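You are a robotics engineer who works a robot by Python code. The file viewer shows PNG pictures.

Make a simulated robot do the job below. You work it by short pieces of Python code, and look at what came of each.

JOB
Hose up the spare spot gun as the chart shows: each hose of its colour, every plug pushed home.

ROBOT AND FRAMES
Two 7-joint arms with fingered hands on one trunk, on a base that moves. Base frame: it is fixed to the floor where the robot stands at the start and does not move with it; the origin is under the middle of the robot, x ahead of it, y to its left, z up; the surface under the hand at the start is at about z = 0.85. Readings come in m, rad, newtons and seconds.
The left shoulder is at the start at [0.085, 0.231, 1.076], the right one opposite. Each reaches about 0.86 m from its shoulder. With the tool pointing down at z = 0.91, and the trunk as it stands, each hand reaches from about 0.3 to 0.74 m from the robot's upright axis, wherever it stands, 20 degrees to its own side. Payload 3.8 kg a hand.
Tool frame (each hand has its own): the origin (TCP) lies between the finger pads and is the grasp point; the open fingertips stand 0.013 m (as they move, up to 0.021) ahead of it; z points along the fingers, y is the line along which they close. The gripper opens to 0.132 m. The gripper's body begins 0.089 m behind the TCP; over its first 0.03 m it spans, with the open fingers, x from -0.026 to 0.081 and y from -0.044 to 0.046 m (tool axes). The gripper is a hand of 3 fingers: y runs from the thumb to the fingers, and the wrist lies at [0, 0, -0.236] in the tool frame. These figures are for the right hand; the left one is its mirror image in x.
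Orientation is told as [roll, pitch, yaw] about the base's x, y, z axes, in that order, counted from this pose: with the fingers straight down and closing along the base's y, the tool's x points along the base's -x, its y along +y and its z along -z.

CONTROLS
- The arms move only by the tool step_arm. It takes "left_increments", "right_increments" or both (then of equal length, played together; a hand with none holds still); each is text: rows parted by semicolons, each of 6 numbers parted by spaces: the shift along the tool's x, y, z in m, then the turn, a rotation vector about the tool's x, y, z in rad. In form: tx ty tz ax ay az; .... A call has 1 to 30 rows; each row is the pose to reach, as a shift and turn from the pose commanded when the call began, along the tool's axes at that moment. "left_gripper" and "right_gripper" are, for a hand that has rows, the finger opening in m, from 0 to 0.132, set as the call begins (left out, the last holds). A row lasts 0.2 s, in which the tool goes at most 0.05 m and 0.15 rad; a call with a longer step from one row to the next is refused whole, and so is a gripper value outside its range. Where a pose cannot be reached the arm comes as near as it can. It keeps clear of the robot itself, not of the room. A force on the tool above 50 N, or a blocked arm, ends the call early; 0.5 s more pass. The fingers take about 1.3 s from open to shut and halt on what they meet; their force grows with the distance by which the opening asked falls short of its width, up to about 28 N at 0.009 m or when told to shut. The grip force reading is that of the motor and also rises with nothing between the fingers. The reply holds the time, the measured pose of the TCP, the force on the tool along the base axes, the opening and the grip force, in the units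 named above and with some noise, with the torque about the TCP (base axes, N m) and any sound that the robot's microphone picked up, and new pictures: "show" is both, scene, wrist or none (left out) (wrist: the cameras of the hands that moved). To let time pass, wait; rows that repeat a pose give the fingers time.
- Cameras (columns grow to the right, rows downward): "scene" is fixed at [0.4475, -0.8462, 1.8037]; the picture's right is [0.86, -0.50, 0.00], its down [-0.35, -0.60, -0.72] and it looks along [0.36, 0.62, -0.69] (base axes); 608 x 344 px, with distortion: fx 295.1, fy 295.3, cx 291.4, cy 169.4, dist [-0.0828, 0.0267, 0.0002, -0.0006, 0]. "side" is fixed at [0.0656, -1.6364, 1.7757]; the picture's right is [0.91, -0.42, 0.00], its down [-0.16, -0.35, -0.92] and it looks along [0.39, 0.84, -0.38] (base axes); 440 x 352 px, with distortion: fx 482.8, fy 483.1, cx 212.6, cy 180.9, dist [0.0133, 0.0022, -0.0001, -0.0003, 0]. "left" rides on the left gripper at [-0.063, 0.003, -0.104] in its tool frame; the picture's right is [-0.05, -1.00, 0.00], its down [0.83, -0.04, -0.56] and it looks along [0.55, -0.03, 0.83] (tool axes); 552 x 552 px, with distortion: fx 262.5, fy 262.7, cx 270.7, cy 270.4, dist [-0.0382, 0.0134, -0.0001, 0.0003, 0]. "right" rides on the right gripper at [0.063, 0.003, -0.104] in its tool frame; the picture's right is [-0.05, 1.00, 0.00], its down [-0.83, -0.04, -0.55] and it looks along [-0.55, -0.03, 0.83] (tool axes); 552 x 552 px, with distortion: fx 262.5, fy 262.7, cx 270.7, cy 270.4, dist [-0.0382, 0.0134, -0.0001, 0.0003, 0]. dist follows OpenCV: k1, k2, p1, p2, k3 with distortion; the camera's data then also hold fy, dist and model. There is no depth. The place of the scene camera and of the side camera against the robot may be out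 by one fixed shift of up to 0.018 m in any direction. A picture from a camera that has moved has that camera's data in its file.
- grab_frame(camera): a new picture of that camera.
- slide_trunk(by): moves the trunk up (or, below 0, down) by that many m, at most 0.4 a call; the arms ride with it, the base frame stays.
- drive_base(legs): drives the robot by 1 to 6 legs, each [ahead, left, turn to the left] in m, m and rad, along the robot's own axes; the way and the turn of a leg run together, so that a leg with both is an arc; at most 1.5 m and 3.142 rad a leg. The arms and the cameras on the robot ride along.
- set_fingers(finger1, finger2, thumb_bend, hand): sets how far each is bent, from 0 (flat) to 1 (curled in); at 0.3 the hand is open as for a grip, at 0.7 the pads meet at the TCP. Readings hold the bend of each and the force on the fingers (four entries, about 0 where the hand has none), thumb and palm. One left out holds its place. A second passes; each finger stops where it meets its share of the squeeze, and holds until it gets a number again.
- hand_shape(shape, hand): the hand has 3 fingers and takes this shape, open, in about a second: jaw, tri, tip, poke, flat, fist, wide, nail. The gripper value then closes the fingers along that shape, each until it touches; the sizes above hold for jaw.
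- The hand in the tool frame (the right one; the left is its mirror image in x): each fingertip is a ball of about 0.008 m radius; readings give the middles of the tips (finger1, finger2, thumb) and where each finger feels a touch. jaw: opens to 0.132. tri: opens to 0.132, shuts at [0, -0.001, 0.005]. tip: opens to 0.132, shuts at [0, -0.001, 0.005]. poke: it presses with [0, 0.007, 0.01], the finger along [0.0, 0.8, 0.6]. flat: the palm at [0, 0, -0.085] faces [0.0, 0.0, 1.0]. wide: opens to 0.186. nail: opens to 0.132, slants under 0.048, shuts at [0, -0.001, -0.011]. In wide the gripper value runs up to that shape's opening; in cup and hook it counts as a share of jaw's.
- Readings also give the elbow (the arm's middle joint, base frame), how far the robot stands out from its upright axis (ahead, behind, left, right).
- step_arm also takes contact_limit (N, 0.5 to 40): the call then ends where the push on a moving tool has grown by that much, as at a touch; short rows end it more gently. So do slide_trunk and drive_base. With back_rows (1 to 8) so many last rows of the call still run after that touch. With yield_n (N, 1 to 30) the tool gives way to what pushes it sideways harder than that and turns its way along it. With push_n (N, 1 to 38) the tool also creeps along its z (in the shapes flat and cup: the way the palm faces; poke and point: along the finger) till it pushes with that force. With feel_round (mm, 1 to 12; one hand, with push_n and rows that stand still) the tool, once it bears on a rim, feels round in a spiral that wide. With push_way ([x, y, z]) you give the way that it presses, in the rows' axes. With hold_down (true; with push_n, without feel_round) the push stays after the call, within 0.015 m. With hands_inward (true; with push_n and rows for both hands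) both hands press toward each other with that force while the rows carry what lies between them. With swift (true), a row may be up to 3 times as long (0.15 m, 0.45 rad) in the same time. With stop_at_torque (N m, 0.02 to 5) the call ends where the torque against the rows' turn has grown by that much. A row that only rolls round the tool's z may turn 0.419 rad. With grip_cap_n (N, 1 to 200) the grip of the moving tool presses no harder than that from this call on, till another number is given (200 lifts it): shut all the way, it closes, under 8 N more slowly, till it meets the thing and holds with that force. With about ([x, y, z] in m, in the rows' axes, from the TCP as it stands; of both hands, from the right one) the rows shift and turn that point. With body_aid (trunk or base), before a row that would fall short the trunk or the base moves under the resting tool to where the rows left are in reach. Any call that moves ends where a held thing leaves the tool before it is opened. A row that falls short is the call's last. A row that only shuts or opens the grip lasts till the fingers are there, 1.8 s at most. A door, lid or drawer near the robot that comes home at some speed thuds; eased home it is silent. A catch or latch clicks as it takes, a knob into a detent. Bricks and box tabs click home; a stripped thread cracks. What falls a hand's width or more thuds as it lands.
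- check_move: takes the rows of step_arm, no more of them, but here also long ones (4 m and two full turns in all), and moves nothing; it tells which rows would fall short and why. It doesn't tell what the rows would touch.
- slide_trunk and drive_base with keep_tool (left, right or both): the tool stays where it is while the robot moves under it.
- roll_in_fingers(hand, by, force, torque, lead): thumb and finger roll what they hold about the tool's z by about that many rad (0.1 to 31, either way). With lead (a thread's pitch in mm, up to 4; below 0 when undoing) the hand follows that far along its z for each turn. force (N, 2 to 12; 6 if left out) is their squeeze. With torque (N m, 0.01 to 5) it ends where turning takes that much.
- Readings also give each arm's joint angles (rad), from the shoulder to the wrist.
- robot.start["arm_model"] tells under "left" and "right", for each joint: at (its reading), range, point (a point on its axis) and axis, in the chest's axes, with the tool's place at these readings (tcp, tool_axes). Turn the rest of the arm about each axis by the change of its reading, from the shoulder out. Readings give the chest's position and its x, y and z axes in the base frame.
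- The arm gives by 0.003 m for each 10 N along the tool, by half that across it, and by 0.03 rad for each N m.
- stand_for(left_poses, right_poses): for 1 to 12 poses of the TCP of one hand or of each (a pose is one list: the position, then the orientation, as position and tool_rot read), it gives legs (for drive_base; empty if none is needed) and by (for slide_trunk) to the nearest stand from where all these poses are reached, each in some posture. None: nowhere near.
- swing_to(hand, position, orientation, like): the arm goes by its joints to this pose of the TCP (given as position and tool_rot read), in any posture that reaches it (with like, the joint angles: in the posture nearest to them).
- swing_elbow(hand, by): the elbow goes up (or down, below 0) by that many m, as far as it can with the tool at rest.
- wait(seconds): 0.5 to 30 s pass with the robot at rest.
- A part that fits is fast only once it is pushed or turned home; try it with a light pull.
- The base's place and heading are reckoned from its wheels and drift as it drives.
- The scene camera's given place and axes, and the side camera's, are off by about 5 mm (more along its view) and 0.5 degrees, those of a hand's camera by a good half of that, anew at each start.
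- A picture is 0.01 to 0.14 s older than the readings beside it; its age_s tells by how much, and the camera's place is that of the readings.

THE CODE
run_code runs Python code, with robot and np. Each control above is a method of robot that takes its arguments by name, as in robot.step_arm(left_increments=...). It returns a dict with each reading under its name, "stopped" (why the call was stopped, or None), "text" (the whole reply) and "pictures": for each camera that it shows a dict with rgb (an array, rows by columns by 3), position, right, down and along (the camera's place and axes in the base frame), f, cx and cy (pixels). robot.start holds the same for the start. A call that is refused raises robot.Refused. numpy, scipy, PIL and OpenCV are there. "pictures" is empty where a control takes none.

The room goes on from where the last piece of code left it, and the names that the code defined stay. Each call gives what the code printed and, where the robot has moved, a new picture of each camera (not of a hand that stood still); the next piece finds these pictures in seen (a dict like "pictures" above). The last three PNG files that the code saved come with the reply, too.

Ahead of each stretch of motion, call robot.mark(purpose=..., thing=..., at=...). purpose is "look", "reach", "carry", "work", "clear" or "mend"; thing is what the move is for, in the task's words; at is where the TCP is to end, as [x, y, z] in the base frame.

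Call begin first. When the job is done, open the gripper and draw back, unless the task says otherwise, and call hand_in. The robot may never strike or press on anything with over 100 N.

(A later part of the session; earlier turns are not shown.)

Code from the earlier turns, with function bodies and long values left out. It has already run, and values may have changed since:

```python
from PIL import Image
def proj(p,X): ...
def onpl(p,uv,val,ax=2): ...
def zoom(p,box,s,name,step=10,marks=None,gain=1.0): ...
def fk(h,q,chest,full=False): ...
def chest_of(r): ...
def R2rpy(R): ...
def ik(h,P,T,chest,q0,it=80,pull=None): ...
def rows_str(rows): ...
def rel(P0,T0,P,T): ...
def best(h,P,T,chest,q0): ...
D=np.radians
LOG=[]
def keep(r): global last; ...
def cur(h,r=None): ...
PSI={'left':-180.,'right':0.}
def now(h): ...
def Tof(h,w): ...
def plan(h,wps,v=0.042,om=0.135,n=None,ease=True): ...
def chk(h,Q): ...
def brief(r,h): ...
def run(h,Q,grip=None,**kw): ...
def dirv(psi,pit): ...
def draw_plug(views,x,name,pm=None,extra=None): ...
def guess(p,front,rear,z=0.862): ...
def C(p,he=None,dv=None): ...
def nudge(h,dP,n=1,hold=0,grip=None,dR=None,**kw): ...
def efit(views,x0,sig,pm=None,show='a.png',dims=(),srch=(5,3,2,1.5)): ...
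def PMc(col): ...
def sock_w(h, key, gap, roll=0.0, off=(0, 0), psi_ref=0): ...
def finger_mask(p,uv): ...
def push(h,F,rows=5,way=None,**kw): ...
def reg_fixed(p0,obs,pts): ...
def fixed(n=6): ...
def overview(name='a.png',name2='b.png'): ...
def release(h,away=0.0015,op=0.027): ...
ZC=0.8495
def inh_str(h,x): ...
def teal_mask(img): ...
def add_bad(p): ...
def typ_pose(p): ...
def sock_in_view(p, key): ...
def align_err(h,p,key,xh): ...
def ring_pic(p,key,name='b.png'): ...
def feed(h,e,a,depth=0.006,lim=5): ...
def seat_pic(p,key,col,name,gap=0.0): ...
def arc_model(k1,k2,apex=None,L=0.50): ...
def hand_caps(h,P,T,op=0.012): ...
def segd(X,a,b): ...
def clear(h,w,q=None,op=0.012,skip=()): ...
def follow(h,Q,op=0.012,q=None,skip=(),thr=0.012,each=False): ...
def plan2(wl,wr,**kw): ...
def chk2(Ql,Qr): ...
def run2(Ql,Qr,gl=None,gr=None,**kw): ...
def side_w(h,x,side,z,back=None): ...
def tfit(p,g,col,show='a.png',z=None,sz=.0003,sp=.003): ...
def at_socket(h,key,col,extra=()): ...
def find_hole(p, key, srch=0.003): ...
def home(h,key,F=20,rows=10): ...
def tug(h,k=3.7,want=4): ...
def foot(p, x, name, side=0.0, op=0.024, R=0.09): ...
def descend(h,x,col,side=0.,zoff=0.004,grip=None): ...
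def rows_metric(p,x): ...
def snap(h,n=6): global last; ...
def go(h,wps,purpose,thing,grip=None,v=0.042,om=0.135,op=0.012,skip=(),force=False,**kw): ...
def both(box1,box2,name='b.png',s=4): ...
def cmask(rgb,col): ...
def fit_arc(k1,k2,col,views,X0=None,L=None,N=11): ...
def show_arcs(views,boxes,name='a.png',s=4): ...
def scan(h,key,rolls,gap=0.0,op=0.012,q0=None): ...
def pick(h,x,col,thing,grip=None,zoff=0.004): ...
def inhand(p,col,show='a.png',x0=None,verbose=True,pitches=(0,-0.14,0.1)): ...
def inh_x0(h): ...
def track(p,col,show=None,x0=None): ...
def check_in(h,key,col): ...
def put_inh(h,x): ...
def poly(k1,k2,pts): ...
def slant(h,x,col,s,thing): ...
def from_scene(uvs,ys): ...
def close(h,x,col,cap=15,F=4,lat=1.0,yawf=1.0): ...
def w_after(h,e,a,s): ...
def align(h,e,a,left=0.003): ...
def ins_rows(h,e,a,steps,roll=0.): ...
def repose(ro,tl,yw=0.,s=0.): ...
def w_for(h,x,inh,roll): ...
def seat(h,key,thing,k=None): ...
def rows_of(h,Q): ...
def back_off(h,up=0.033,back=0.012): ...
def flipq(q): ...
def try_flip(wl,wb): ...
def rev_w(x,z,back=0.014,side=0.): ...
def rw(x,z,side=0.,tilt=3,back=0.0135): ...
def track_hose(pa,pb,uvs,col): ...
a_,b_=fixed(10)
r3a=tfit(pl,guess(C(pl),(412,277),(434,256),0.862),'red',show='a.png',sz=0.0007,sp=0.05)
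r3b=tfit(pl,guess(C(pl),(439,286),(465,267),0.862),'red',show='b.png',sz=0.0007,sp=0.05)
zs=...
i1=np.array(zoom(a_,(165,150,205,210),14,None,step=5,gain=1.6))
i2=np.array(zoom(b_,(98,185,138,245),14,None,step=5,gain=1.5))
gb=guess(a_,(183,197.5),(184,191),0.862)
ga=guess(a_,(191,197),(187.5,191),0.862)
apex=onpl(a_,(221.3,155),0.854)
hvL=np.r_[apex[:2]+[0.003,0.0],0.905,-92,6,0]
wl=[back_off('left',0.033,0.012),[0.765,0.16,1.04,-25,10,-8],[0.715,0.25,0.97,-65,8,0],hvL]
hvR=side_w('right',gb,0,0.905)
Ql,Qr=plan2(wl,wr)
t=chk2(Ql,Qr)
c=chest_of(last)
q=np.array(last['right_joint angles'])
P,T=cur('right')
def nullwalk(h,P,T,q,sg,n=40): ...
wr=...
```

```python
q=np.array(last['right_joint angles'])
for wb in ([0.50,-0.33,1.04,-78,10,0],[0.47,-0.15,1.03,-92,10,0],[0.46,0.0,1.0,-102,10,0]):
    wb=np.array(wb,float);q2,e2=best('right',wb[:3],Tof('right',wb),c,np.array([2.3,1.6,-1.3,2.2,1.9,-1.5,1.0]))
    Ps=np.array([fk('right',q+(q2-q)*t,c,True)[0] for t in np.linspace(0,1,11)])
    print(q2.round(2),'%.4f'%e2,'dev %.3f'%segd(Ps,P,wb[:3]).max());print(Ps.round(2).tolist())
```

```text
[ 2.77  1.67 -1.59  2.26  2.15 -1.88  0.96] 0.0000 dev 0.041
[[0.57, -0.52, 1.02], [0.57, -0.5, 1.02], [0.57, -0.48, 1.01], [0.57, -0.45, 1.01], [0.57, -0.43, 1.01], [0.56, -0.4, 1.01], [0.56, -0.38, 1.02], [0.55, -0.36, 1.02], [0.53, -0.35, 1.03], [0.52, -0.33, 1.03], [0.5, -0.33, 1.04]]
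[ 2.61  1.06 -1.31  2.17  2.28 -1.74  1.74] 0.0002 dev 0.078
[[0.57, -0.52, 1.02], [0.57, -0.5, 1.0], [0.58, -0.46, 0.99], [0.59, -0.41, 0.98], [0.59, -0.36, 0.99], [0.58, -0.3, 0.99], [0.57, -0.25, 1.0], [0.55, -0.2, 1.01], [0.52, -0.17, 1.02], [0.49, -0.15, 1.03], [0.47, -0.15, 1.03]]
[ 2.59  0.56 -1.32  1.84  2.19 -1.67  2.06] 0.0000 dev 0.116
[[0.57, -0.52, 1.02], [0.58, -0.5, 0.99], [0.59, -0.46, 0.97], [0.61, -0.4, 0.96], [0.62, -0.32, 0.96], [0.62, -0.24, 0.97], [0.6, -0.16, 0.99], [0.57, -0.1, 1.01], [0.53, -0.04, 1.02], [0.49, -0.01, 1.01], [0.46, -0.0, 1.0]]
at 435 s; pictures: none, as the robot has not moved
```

```python
wb=np.array([0.50,-0.33,1.04,-78,10,0.]);q2,e2=best('right',wb[:3],Tof('right',wb),c,np.array([2.3,1.6,-1.3,2.2,1.9,-1.5,1.0]))
robot.mark(purpose='reach',thing='red hose plug for socket K',at=[float(hvR[0]),float(hvR[1]),ZC])
r=keep(robot.swing_to(hand='right',position=[float(v) for v in wb[:3]],orientation=[float(v) for v in R2rpy(Tof('right',wb))],like=[float(v) for v in q2]));PSI['right']=-78;brief(r,'right')
wr=[[0.465,-0.12,1.02,-95,10,0],[0.463,0.065,0.95,-108,10,0],hvR]
Ql,Qr=plan2(wl,wr);t=chk2(Ql,Qr);print(len(Ql),t[:400])
follow('left',Ql,op=0.024,thr=0.03,skip=('A',));follow('right',Qr,op=0.024,thr=0.03)
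if t.startswith('every'):
    r=run2(Ql,Qr)
    p=snap('right');pl=snap('left');zoom(p,(120,20,440,330),3,'a.png',step=20,gain=1.6,marks=proj(C(p),[ga[:3],gb[:3]]))
```

```text
right t 439.9 pos [ 0.4996 -0.3294  1.0398] ang [-78.1  10.   -0.2] F [0.6, 0.1, -0.2] w 0.0248 gf 0.1 ff [0.0, 0.0, 0.1, 0.1, 0.0, 0.1] q [ 2.63  1.66 -1.44  2.26  2.15 -1.91  0.98]  
14 every row is in reach
left fingertips at the last pose, as now bent (base frame): [[0.685, 0.304, 0.913], [0.684, 0.28, 0.916], [0.726, 0.29, 0.916]]
right fingertips at the last pose, as now bent (base frame): [[0.489, 0.124, 0.914], [0.479, 0.103, 0.918], [0.445, 0.13, 0.917]]
closest: {'1A': (0.018, 'tip', 0), 'panel': (0.014, 'tip', 0)} q [ 1.73  1.45 -0.95  1.57  1.76 -1.69 -2.61] ik err 0.0001
closest: {} q [ 2.68  0.17 -1.63  1.46  2.26 -1.4   2.07] ik err 0.0000
left t 443.1 pos [0.7039 0.2896 0.9013] ang [-92.    6.3   0.3] F [-0.6, 0.8, 0.5] w 0.0234 gf 0.0 ff [0.0, 0.0, 0.0, 0.0, 0.1, 0.0] q [ 1.71  1.44 -0.94  1.57  1.75 -1.69 -2.61]  
   > left joints allow a turn about the tool's z of: [0.349, -5.585]
   > right joints allow a turn about the tool's z of: [1.047, -5.236]
right t 443.1 pos [0.4643 0.1202 0.9052] ang [-111.7   10.     0.2] F [0.0, -0.3, 0.1] w 0.0248 gf 0.0 ff [0.0, 0.1, 0.0, 0.0, 0.1, 0.0] q [ 2.58  0.17 -1.53  1.46  2.13 -1.48  2.12]  
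   > left joints allow a turn about the tool's z of: [0.349, -5.585]
   > right joints allow a turn about the tool's z of: [1.047, -5.236]
at 443 s; pictures: scene, right, left, side, a.png
```

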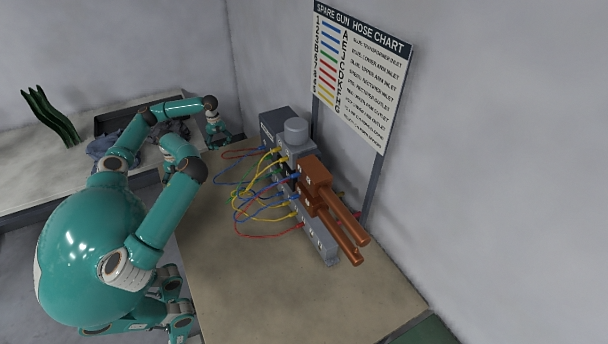

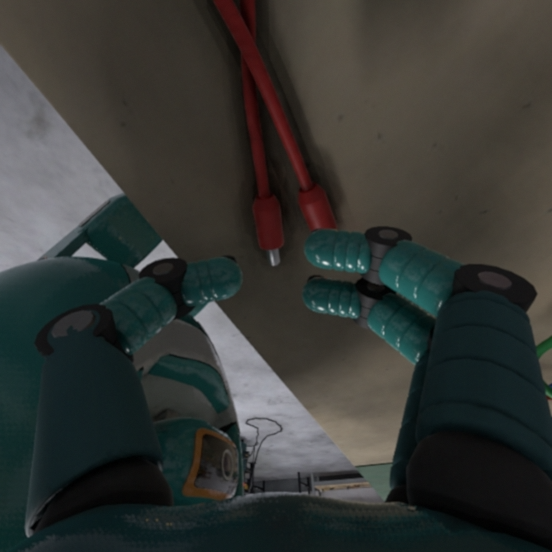

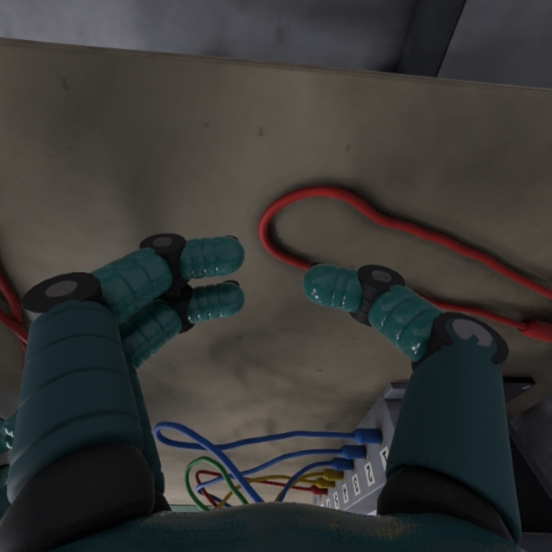

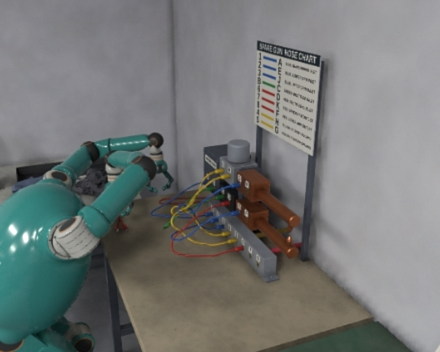

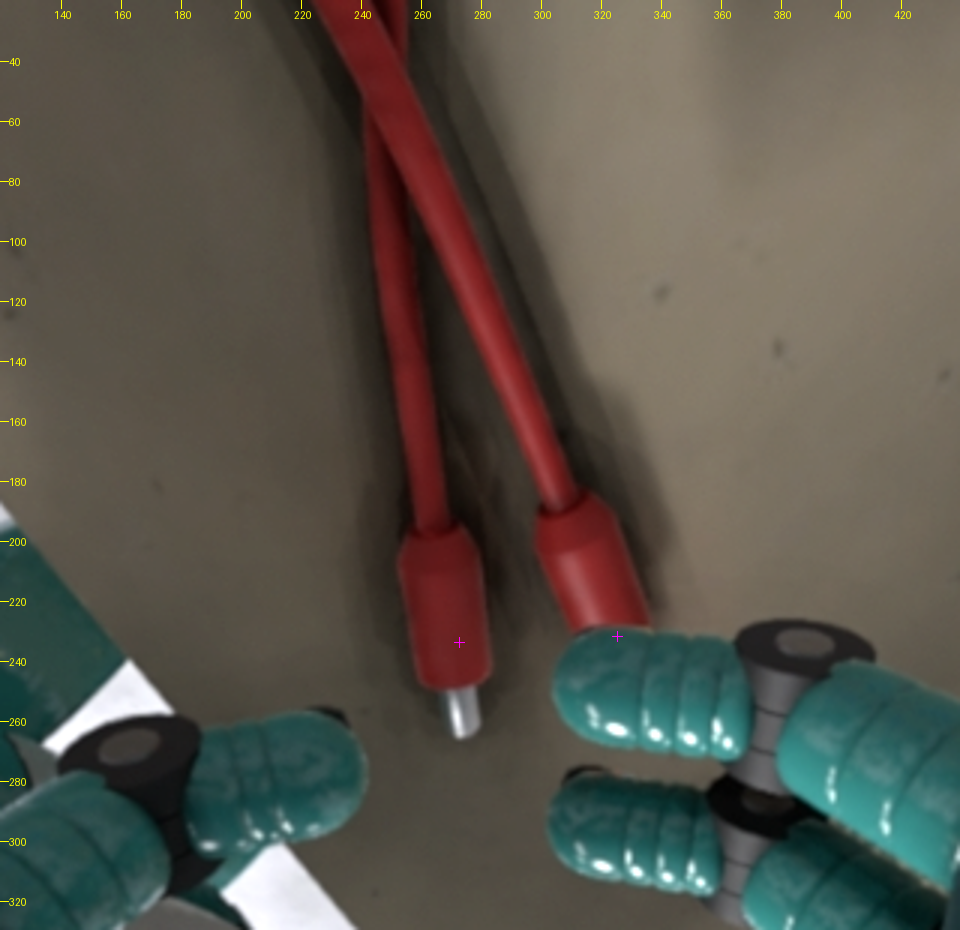

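```python
xb=tfit(p,guess(C(p),(271,246),(264,196),0.862),'red',show='a.png',sz=0.001,sp=0.08);print(xb[:3].round(4),np.degrees(xb[3:]).round(1),efit.rms,efit.n)
xa=tfit(p,guess(C(p),(326,236),(306,189),0.862),'red',show='b.png',sz=0.001,sp=0.08);print(xa[:3].round(4),np.degrees(xa[3:]).round(1),efit.rms,efit.n)
d=dirv(xb[3],0);lf=np.array([-d[1],d[0],0])
for s_ in (0.016,0,-0.0125,-0.025,-0.031,-0.05):
    X=xa[:3]+dirv(xa[3],0)*s_-xb[:3];print(s_,'ahead %.4f side %.4f'%(X@d,X@lf))
foot(p,xb,'c.png',side=-0.003,op=0.022)
```

```text
[0.4547 0.1002 0.8644] [-107.6    2.6] 0.27429891828722125 [60]
[0.4872 0.0926 0.8603] [-89.9  -1.6] 0.22714759725202524 [44]
0.016 ahead 0.0126 side 0.0381
0 ahead -0.0027 side 0.0332
-0.0125 ahead -0.0146 side 0.0294
-0.025 ahead -0.0265 side 0.0256
-0.031 ahead -0.0322 side 0.0238
-0.05 ahead -0.0503 side 0.0180
at 443 s; pictures: a.png, b.png, c.png
```

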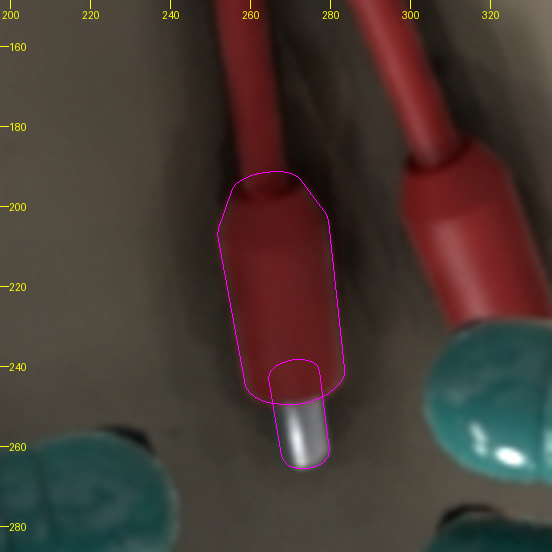

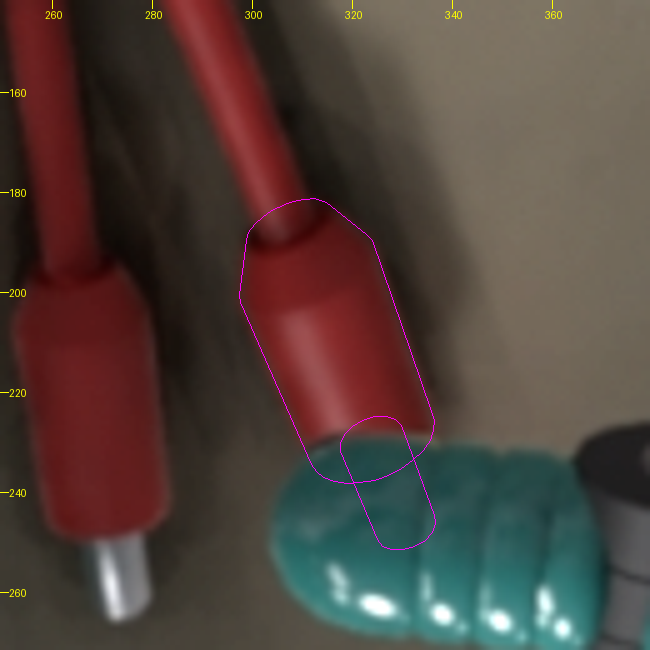

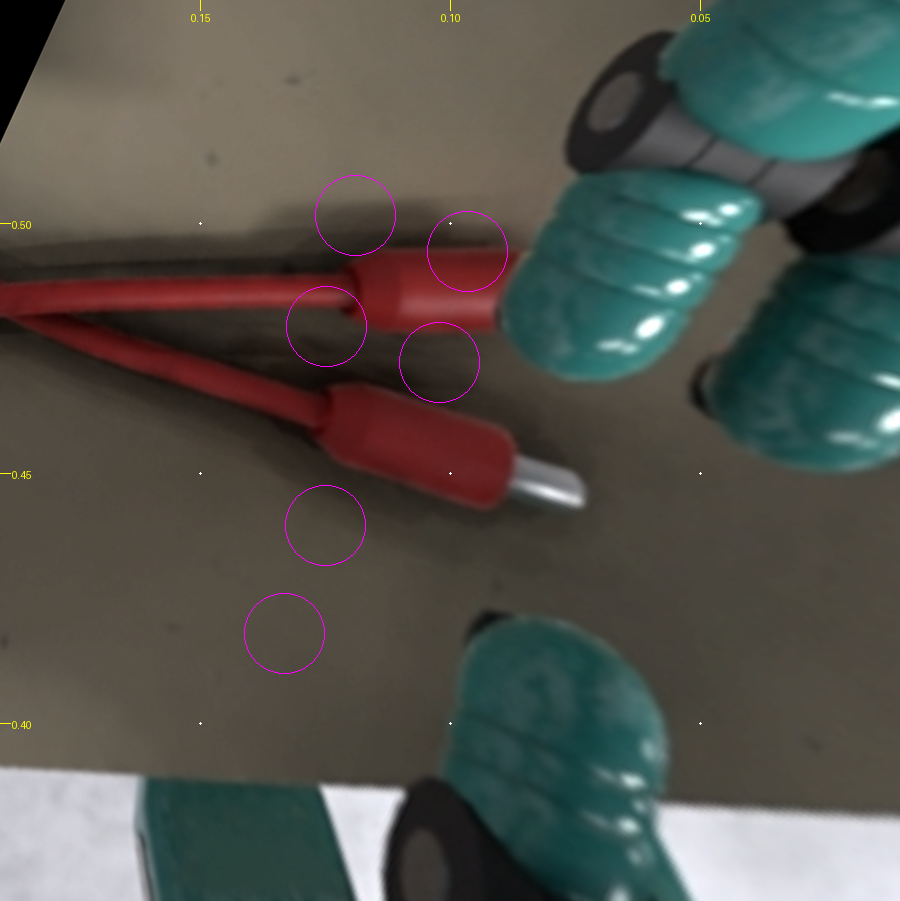

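```python
BACK=0.0172;h='right'
def sw(x,side,z,dpsi=0.,back=None):
    w=side_w(h,x,side,z,back);w[3]+=dpsi;return w
wps=[sw(xb,-0.004,ZC+0.024,7),sw(xb,-0.004,ZC+0.0128,7),sw(xb,-0.016,ZC+0.0105,0),sw(xb,-0.029,ZC+0.008,-8),sw(xb,-0.028,ZC+0.0045,-8)]
Q=plan(h,wps,v=0.008);t=chk(h,Q);print(t[:25],len(Q))
if t.startswith('every'):
    robot.mark(purpose='reach',thing='red hose plug for socket K',at=[float(wps[-1][0]),float(wps[-1][1]),ZC])
    r=run(h,Q,grip=0.021)
    p=snap(h);d=dirv(xb[3],0);g=xb.copy();g[:3]+=np.array([-d[1],d[0],0])*(-0.025);g[3]-=D(10)
    x=tfit(p,g,'red',sp=0.05,sz=0.001);print(inh_str(h,x),x[2],efit.rms,efit.n)
```

```text
every row is in reach
rig 11
right t 445.8 pos [0.4336 0.1254 0.8541] ang [-116.    10.2    0.1] F [-0.7, 0.5, -0.5] w 0.0214 gf 0.1 ff [0.1, 0.0, 0.1, 0.0, 0.0, 0.0] q [ 2.56  0.11 -1.59  1.53  2.12 -1.36  2.28]  
   > right joints allow a turn about the tool's z of: [1.047, -5.411]
ahead 0.0223 side 0.0057 up 0.0041 yaw -1.4 pitch -0.2 0.8589626930688443 0.43980387935361015 [39]
at 446 s; pictures: scene, right, side, a.png
```

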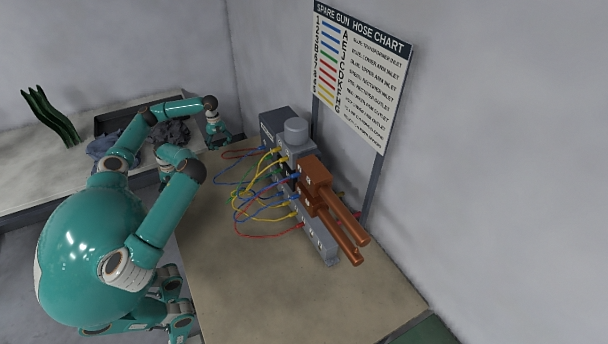

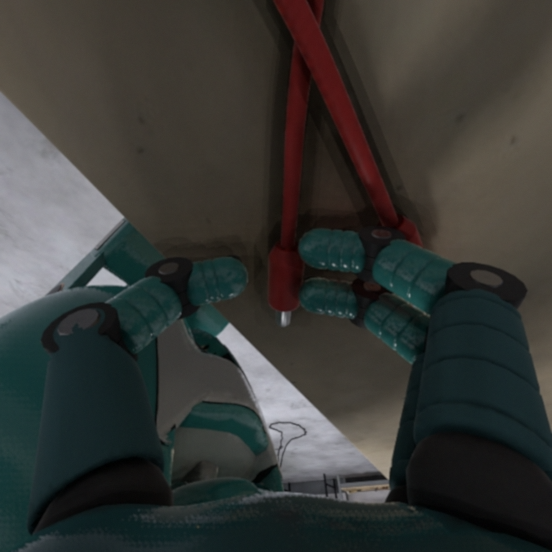

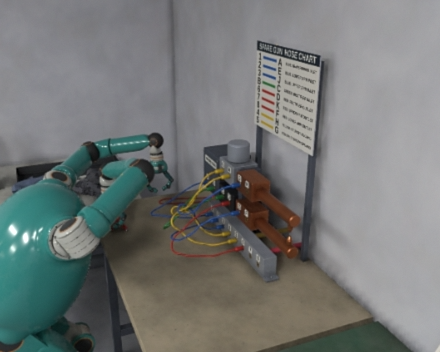

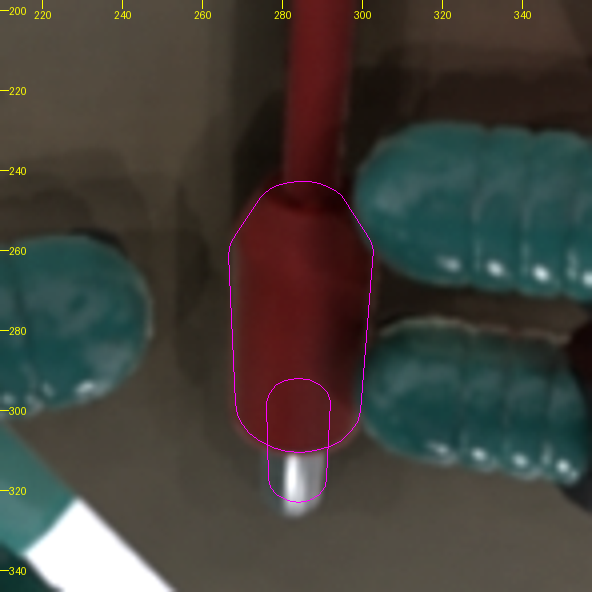

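```python
p=snap('right',12);add_bad(p);P_,T_=cur('right')
for dz,pt in ((0.003,0.08),(0.005,0.12),(0.0,0.1)):
    g=x.copy();v=g[:3]-C(p)['position'];g[:3]-=v/abs(v[2])*dz;g[4]=pt
    y=efit([p],g,[.005,.005,.003,.2,.15],PMc('red'),show=None,srch=(3.5,2.5,1.5));print(inh_str('right',y),y[2].round(4),round(efit.rms,3),efit.n)
draw_plug([C(p)],y,'a.png',PMc('red'));zoom(p,(230,200,440,350),6,'b.png',gain=2.2)
```

```text
ahead 0.0227 side 0.0060 up 0.0045 yaw -2.2 pitch 7.9 0.8594 0.381 [45]
ahead 0.0225 side 0.0059 up 0.0048 yaw -1.8 pitch 8.9 0.8597 0.356 [46]
ahead 0.0234 side 0.0060 up 0.0041 yaw -2.0 pitch 9.0 0.859 0.393 [46]
at 446 s; pictures: a.png, b.png
```

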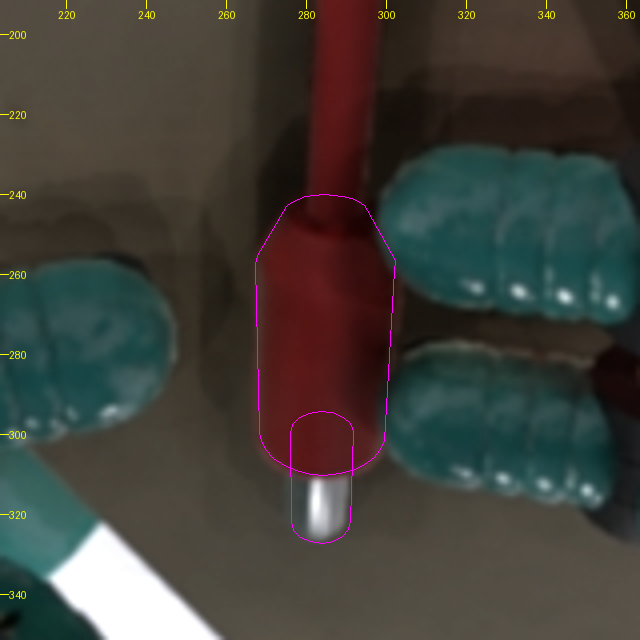

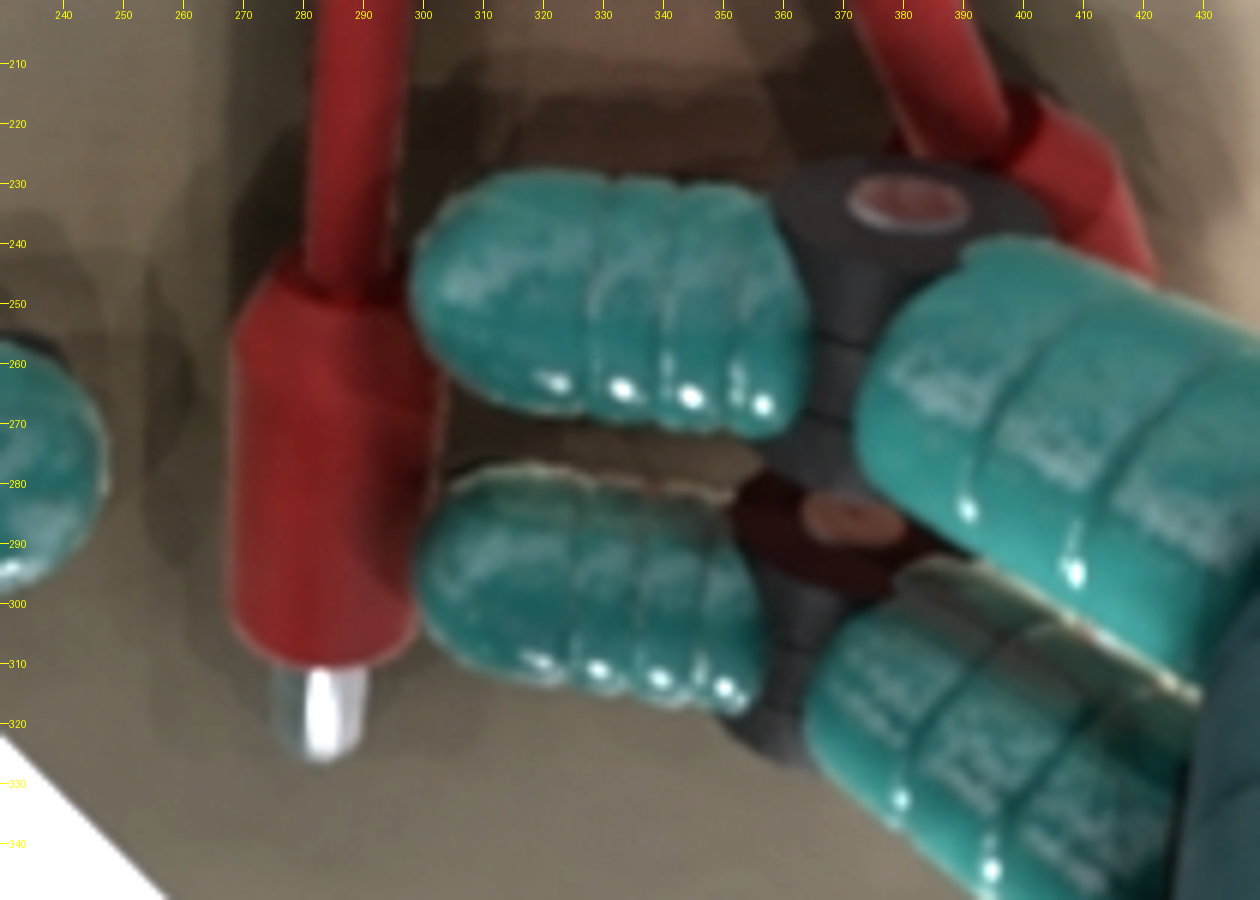

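```python
def close2(h,wg,col,cap=15,F=4,zmax=0.003):
    P_,T_=cur(h);wg=np.array(wg,float);wg[2]=P_[2];row=np.array(rel(P_,T_,wg[:3],Tof(h,wg)));k=max(1,int(np.ceil(np.linalg.norm(row[3:])/0.07)))
    dn=list(map(float,T_.T@np.array([0,0,-1.])))
    r=keep(robot.step_arm(**{h+'_increments':rows_str([row*min(1,(i+1)/k) for i in range(max(4,k+2))])},push_n=F,push_way=dn));brief(r,h);print(r.get(h+'_touch'))
    dn=list(map(float,cur(h)[1].T@np.array([0,0,-1.])))
    if r[h+'_wrist_force'][2]<1.5: r=nudge(h,[0,0,0],n=2,push_n=F,push_way=dn);print(r.get(h+'_touch'))
    p=snap(h,1);z=last[h+'_position'][2]
    if z>ZC+zmax: print('TOO HIGH, not closing',z);return None,snap(h)
    r=nudge(h,[0,0,0],n=4,grip=0.0,grip_cap_n=cap,push_n=F,push_way=dn)
    if min(r[h+'_finger forces'][:2])<2: r=keep(robot.wait(seconds=0.5));brief(r,h)
    print('z %.4f'%z,r.get(h+'_touch'),r[h+'_fingertips'])
    p=snap(h,10);x=inhand(p,col,show='b.png',pitches=(0,-0.1,0.1));print('rows',rows_metric(p,x).round(1));return x,p
w=now('right');d=dirv(D(w[3]),0);w[:3]+=d*0.0045;w[4]=15.5;w[3]-=1
x,p=close2('right',w,'red')
```

```text
right t 447.4 pos [0.4318 0.1215 0.851 ] ang [-117.    15.1    0.1] F [-0.4, 0.1, 2.1] w 0.0214 gf 0.1 ff [2.3, 0.1, 0.0, 0.1, 0.0, 0.1] q [ 2.54  0.06 -1.6   1.45  2.16 -1.44  2.25]  
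   > right joints allow a turn about the tool's z of: [1.047, -5.411]
[[0.0153, 0.0122, -0.004], None, None]
right t 449.3 pos [0.4321 0.121  0.849 ] ang [-117.    15.     0.1] F [1.1, -1.0, 5.1] w 0.0101 gf 15.2 ff [8.5, 6.5, 0.0, 0.1, 11.9, 0.0] q [ 2.54  0.06 -1.6   1.45  2.16 -1.44  2.25]  
   > right joints allow a turn about the tool's z of: [1.047, -5.411]
z 0.8501 [[0.0123, 0.0098, -0.0082], [-0.0099, 0.0068, -0.0091], [-0.0014, -0.0082, -0.009]] [[0.0111, 0.0129, -0.0119], [-0.012, 0.0125, -0.011], [0.0005, -0.0143, -0.0137]]
in hand: ahead 0.0170 side -0.0004 up 0.0094 yaw -4.6 pitch -8.5 rms 0.26 [27]
rows [313.6 281.6 265.2]
at 449 s; pictures: scene, right, side, b.png
```

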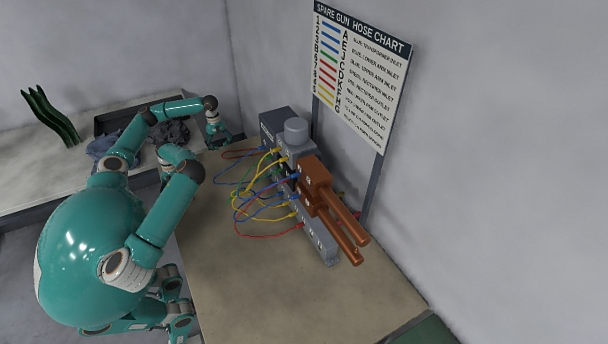

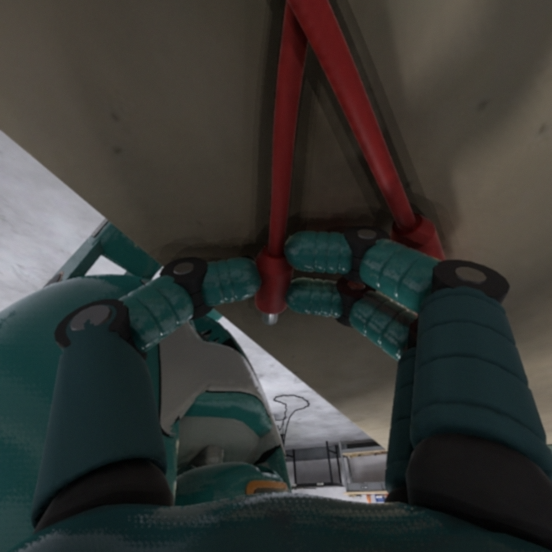

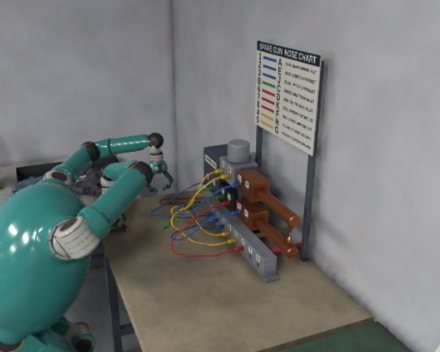

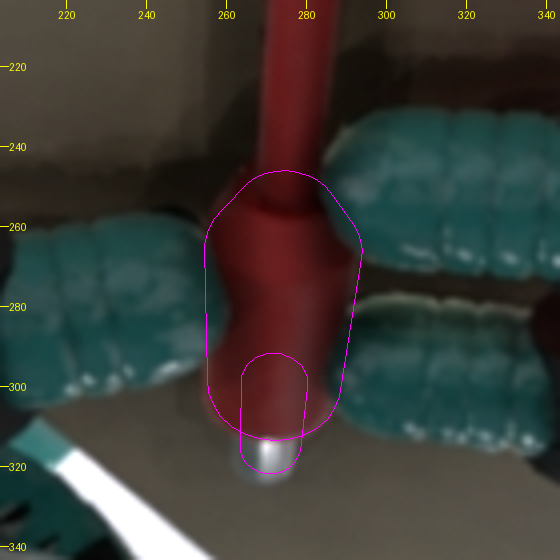

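```python
print('bench right edge',onpl(a_,(372,343),0.851).round(3),onpl(a_,(430,311),0.851).round(3))
wr=[[0.433,0.119,0.869,-117,15,0],[0.445,0.09,0.97,-108,16,4],[0.46,0.03,1.10,-80,24,16],[0.48,-0.05,1.24,-35,45,20],[0.50,-0.17,1.37,0,64,8],[0.535,-0.33,1.405,15,70,0],[0.585,-0.45,1.405,25,71,0]]
Q=plan('right',wr,v=0.038);q=np.array(last['right_joint angles']);c=chest_of(last)
for w_ in Q[::2]:
    q,e=ik('right',w_[:3],Tof('right',w_),c,q,it=30);print(w_.round(2),q.round(2),'%.3f'%e)
t=chk('right',Q);print(len(Q),t[:400])
```

```text
bench right edge [ 0.781 -0.739  0.851] [ 1.005 -0.765  0.851]
[   0.43    0.12    0.87 -116.98   15.01    0.01] [ 2.57  0.09 -1.57  1.46  2.19 -1.47  2.24] 0.000
[   0.44    0.1     0.94 -111.26   15.61    2.55] [ 2.67  0.18 -1.49  1.47  2.23 -1.62  2.15] 0.000
[   0.45    0.07    1.01 -100.66   17.59    7.7 ] [ 2.78  0.25 -1.42  1.49  2.23 -1.78  2.  ] 0.000
[  0.46   0.04   1.07 -86.58  21.79  14.22] [ 2.88  0.32 -1.36  1.54  2.17 -1.92  1.8 ] 0.000
[  0.46   0.01   1.13 -71.04  27.45  17.3 ] [ 2.94  0.44 -1.31  1.65  2.11 -1.98  1.56] 0.013
[  0.47  -0.01   1.18 -55.18  34.76  19.06] [ 2.94  0.58 -1.24  1.79  1.99 -1.98  1.31] 0.042
[  0.48  -0.04   1.23 -39.18  42.88  19.95] [ 2.94  0.74 -1.15  1.92  1.86 -1.98  1.01] 0.058
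[  0.49  -0.08   1.28 -23.47  51.21  18.04] [ 2.94  0.92 -1.05  1.99  1.74 -1.98  0.61] 0.062
[ 0.49 -0.13  1.34 -9.33 59.21 12.43] [ 2.94  1.09 -0.94  1.99  1.65 -1.98  0.18] 0.052
[ 0.5  -0.19  1.38  2.52 65.14  6.7 ] [ 2.94  1.24 -0.84  1.95  1.62 -1.98 -0.22] 0.022
[ 0.52 -0.26  1.4   9.32 68.29  2.15] [ 2.91  1.4  -0.78  1.87  1.62 -1.96 -0.57] 0.000
[ 0.54 -0.33  1.4  15.17 70.03  0.  ] [ 2.79  1.6  -0.7   1.78  1.68 -1.83 -0.9 ] 0.000
[ 0.56 -0.4   1.4  21.17 70.8   0.  ] [ 2.64  1.76 -0.67  1.61  1.79 -1.69 -1.24] 0.000
[ 0.58 -0.45  1.4  25.   71.    0.  ] [ 2.58  1.79 -0.69  1.42  1.85 -1.66 -1.48] 0.000
27 right hand would fall short: row 10, 11, 12, 13, 14, 15, 16, 17, 18, 19, 20, 21, 22, 23, 24, 25, 26, 27 (row 10: joint 1, 6 at its end (1 is at the shoulder); short by 0.026 m and 0.122 rad; another posture of the arm reaches the last pose; with body_aid the robot looks for a place from which the rows are in reach)
right fingertips at the last pose, as now bent (base frame): [[0.57, -0.444, 1.396]
at 449 s; pictures: scene, side
```

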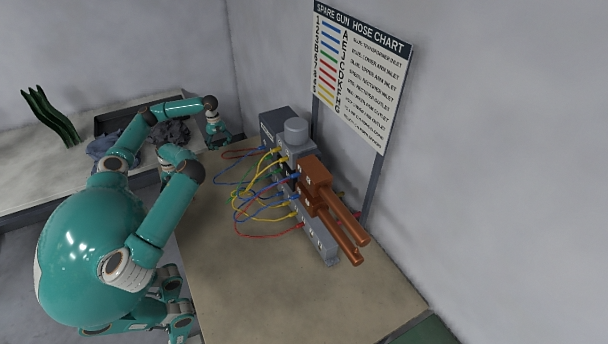

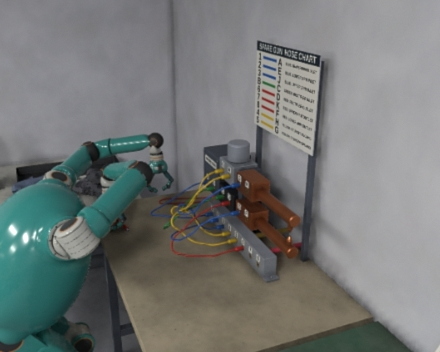

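```python
wr=[[0.433,0.119,0.869,-117,15,0],[0.445,0.09,0.97,-106,14,6],[0.46,0.03,1.09,-70,19,22],[0.48,-0.03,1.22,-12,42,28],[0.50,-0.12,1.35,24,62,14],[0.535,-0.30,1.405,30,70,2],[0.585,-0.45,1.405,25,71,0]]
Q=plan('right',wr,v=0.036);q=np.array(last['right_joint angles'])
for w_ in Q[::3]:
    q,e=ik('right',w_[:3],Tof('right',w_),c,q,it=30);print(w_.round(2),q.round(2),'%.3f'%e)
t=chk('right',Q);print(len(Q),t[:300])
if t.startswith('every'):
    r=go('right',wr,'carry','red hose to socket K',v=0.036)
    a_,b_=both((170,100,400,344),(120,90,330,350))
    p=snap('right');x=inhand(p,'red',show='a.png')
```

```text
[   0.43    0.12    0.87 -116.99   15.      0.  ] [ 2.56  0.09 -1.57  1.46  2.18 -1.47  2.25] 0.000
[   0.45    0.09    0.97 -105.94   14.      6.03] [ 2.72  0.22 -1.46  1.52  2.2  -1.64  2.1 ] 0.000
[  0.45   0.05   1.05 -85.98  16.14  16.44] [ 2.86  0.34 -1.37  1.67  2.11 -1.77  1.87] 0.000
[  0.46   0.02   1.11 -63.42  20.54  23.12] [ 2.91  0.5  -1.25  1.83  2.01 -1.83  1.57] 0.000
[  0.47  -0.     1.16 -38.92  29.45  26.46] [ 2.92  0.65 -1.12  1.95  1.9  -1.87  1.21] 0.000
[  0.48  -0.03   1.22 -13.6   41.24  27.99] [ 2.89  0.83 -0.97  2.06  1.79 -1.84  0.8 ] 0.000
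[ 0.49 -0.07  1.29 10.34 53.27 22.26] [ 2.83  1.03 -0.8   2.03  1.75 -1.8   0.23] 0.000
[ 0.5  -0.14  1.36 25.44 63.64 12.01] [ 2.76  1.23 -0.64  1.93  1.74 -1.77 -0.33] 0.000
[ 0.52 -0.24  1.4  29.23 68.5   4.68] [ 2.66  1.44 -0.52  1.81  1.78 -1.76 -0.76] 0.000
[ 0.55 -0.34  1.4  29.65 70.4   1.22] [ 2.51  1.63 -0.44  1.66  1.83 -1.72 -1.13] 0.000
[ 0.58 -0.44  1.4  25.79 70.99  0.02] [ 2.4   1.73 -0.43  1.44  1.8  -1.72 -1.43] 0.000
32 every row is in reach
right fingertips at the last pose, as now bent (base frame): [[0.57, -0.444, 1.396], [0.579, -0.441, 1.419], [0.584, -0.467, 1.408]]
closest: {} q [ 2.42  1.74 -0.45  1.41  1.79 -1.71 -1.46] ik err 0.0000
right t 456.7 pos [ 0.5854 -0.4513  1.4047] ang [24.8 70.9 -0.1] F [-0.1, 0.6, -0.9] w 0.0094 gf 10.1 ff [4.4, 4.3, 0.0, 0.1, 8.2, 0.0] q [ 2.43  1.73 -0.46  1.4   1.78 -1.72 -1.46]  
   > right joints allow a turn about the tool's z of: [4.363, -1.396]
in hand: ahead 0.0170 side -0.0017 up 0.0105 yaw -4.8 pitch -3.3 rms 0.18 [33]
at 460 s; pictures: scene, right, side, b.png, a.png
```

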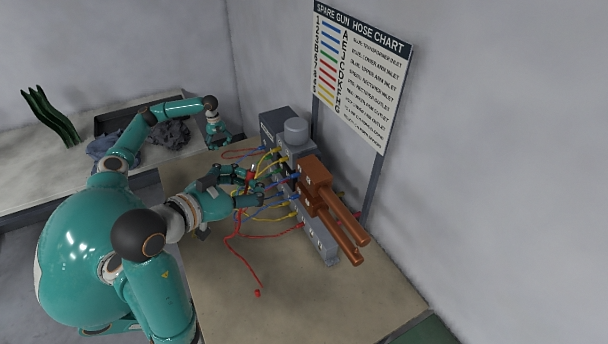

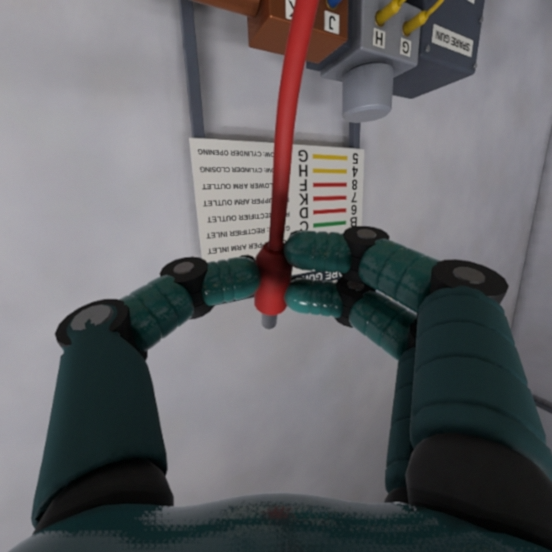

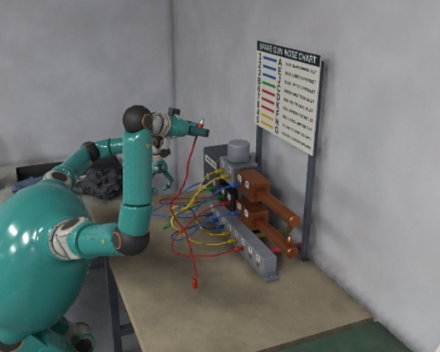

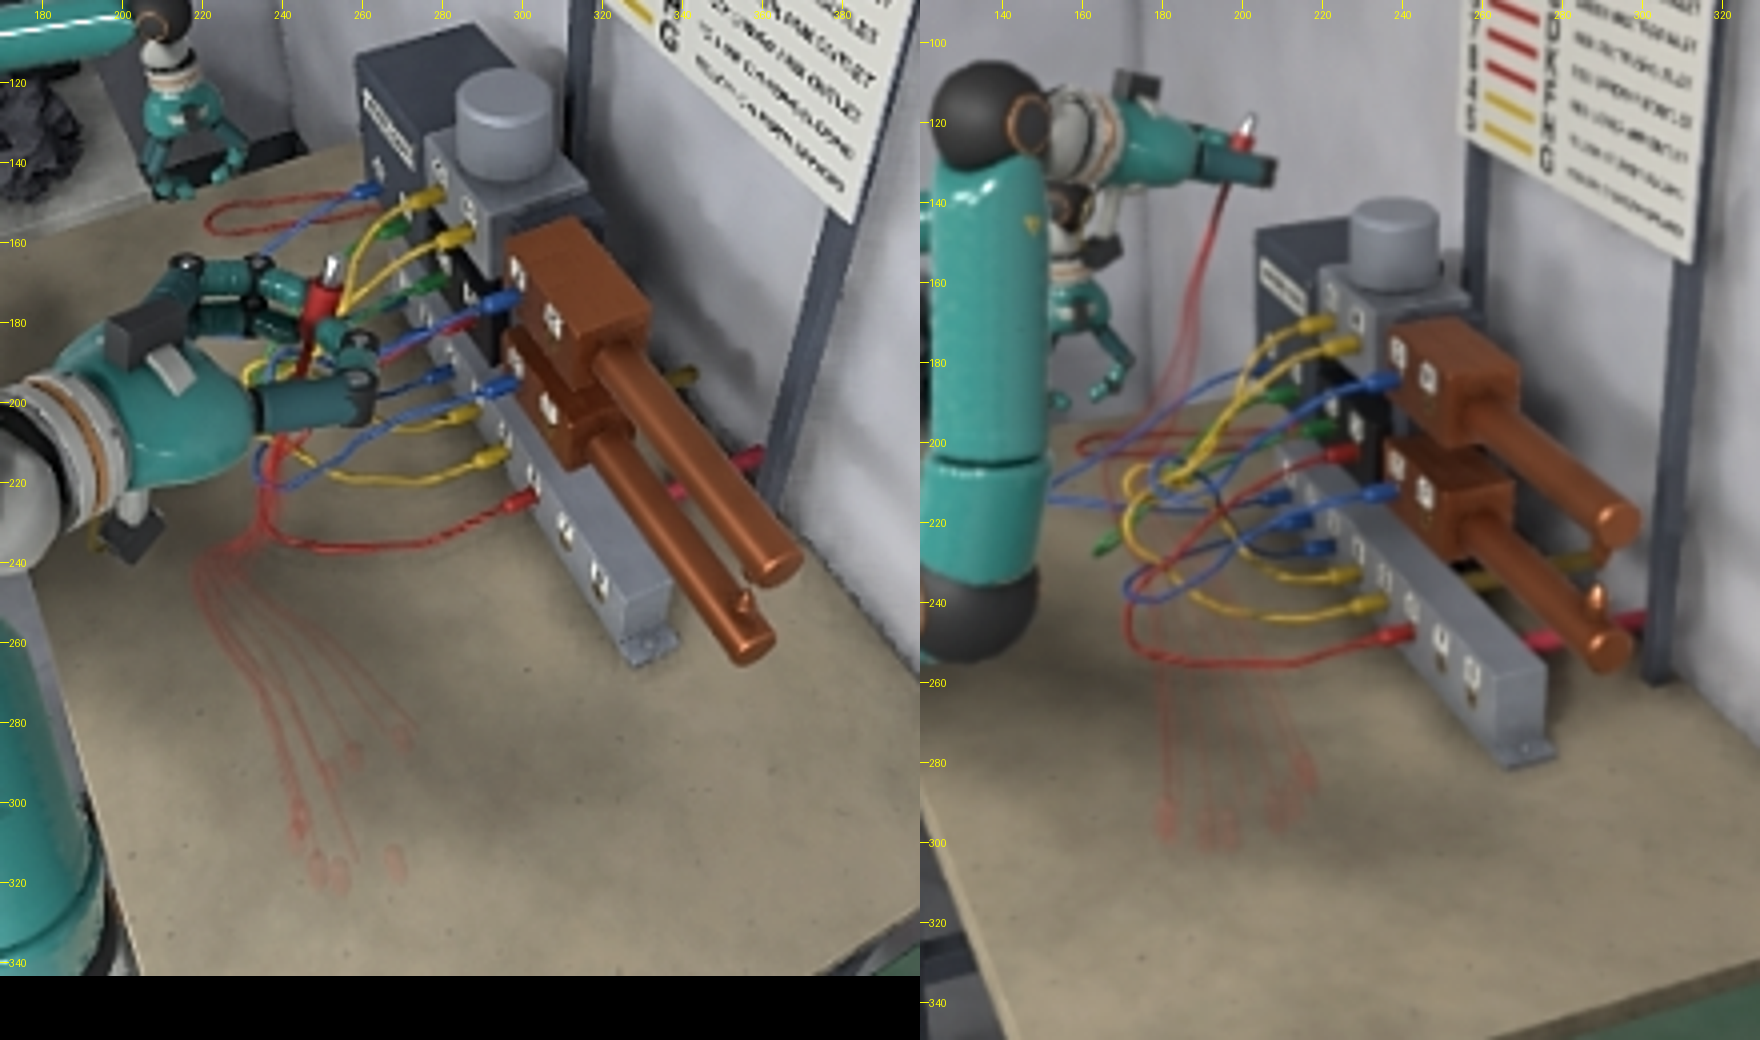

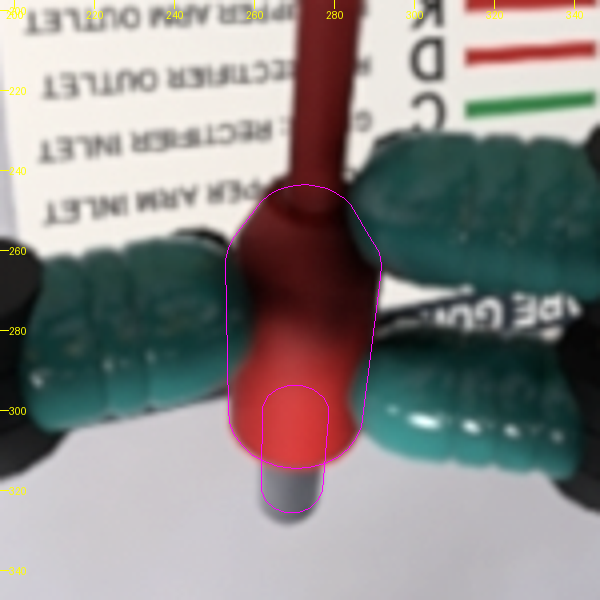

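```python
put_inh('right',[0.017,-0.0017,0.0107,-4.8,-1.5])
scan('right','K',[0,10,20,30],0.0)
wK=sock_w('right','K',0.03,18);print(wK.round(3))
wr=[[0.605,-0.46,1.355,25,69,0],[0.65,-0.44,1.26,18,52,3],[0.705,-0.375,1.165,9,27,11],[0.75,-0.318,1.122,3,15,17]]
r=go('right',wr,'carry','red hose to socket K',v=0.024)
if r:
    a_,b_=both((200,150,400,344),(150,130,330,350))
    p=snap('right');x=inhand(p,'red',show='a.png')
```

```text
K 0 [ 0.803 -0.302  1.111  1.443 11.505  0.   ] e0.000 [ 2.58  1.05 -1.64  0.95  1.9  -1.73 -1.14] {'3J': (0.01, 'mid'), 'pJ': (0.005, 'mid'), 'panel': (-0.0, 'tip')}
K 10 [ 0.803 -0.301  1.111  1.517 12.353 10.   ] e0.000 [ 2.51  1.12 -1.51  0.96  1.95 -1.7  -1.13] {'3J': (0.014, 'mid'), 'pJ': (0.01, 'mid'), 'panel': (-0.0, 'tip')}
K 20 [ 0.803 -0.299  1.112  1.751 13.256 20.   ] e0.000 [ 2.41  1.18 -1.36  0.98  2.01 -1.67 -1.12] {'3J': (0.019, 'mid'), 'pJ': (0.015, 'mid'), 'panel': (-0.0, 'tip')}
K 30 [ 0.803 -0.297  1.112  2.187 14.283 30.   ] e0.000 [ 2.28  1.23 -1.18  1.    2.06 -1.63 -1.11] {'panel': (-0.0, 'tip')}
[ 0.773 -0.297  1.111  1.69  13.068 18.   ]
closest: {} q [ 2.14  1.27 -0.81  1.27  1.76 -1.87 -0.95] ik err 0.0002
right t 467.0 pos [ 0.7498 -0.3179  1.1203] ang [ 3.2 15.3 16.8] F [0.0, 1.2, -0.8] w 0.0088 gf 10.5 ff [5.0, 4.1, 0.1, 0.0, 8.1, 0.0] q [ 2.14  1.28 -0.82  1.29  1.77 -1.86 -0.95]  
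   > right joints allow a turn about the tool's z of: [4.014, -1.92]
in hand: ahead 0.0194 side -0.0006 up 0.0090 yaw -4.0 pitch 4.4 rms 0.25 [35]
at 467 s; pictures: scene, right, side, b.png, a.png
```

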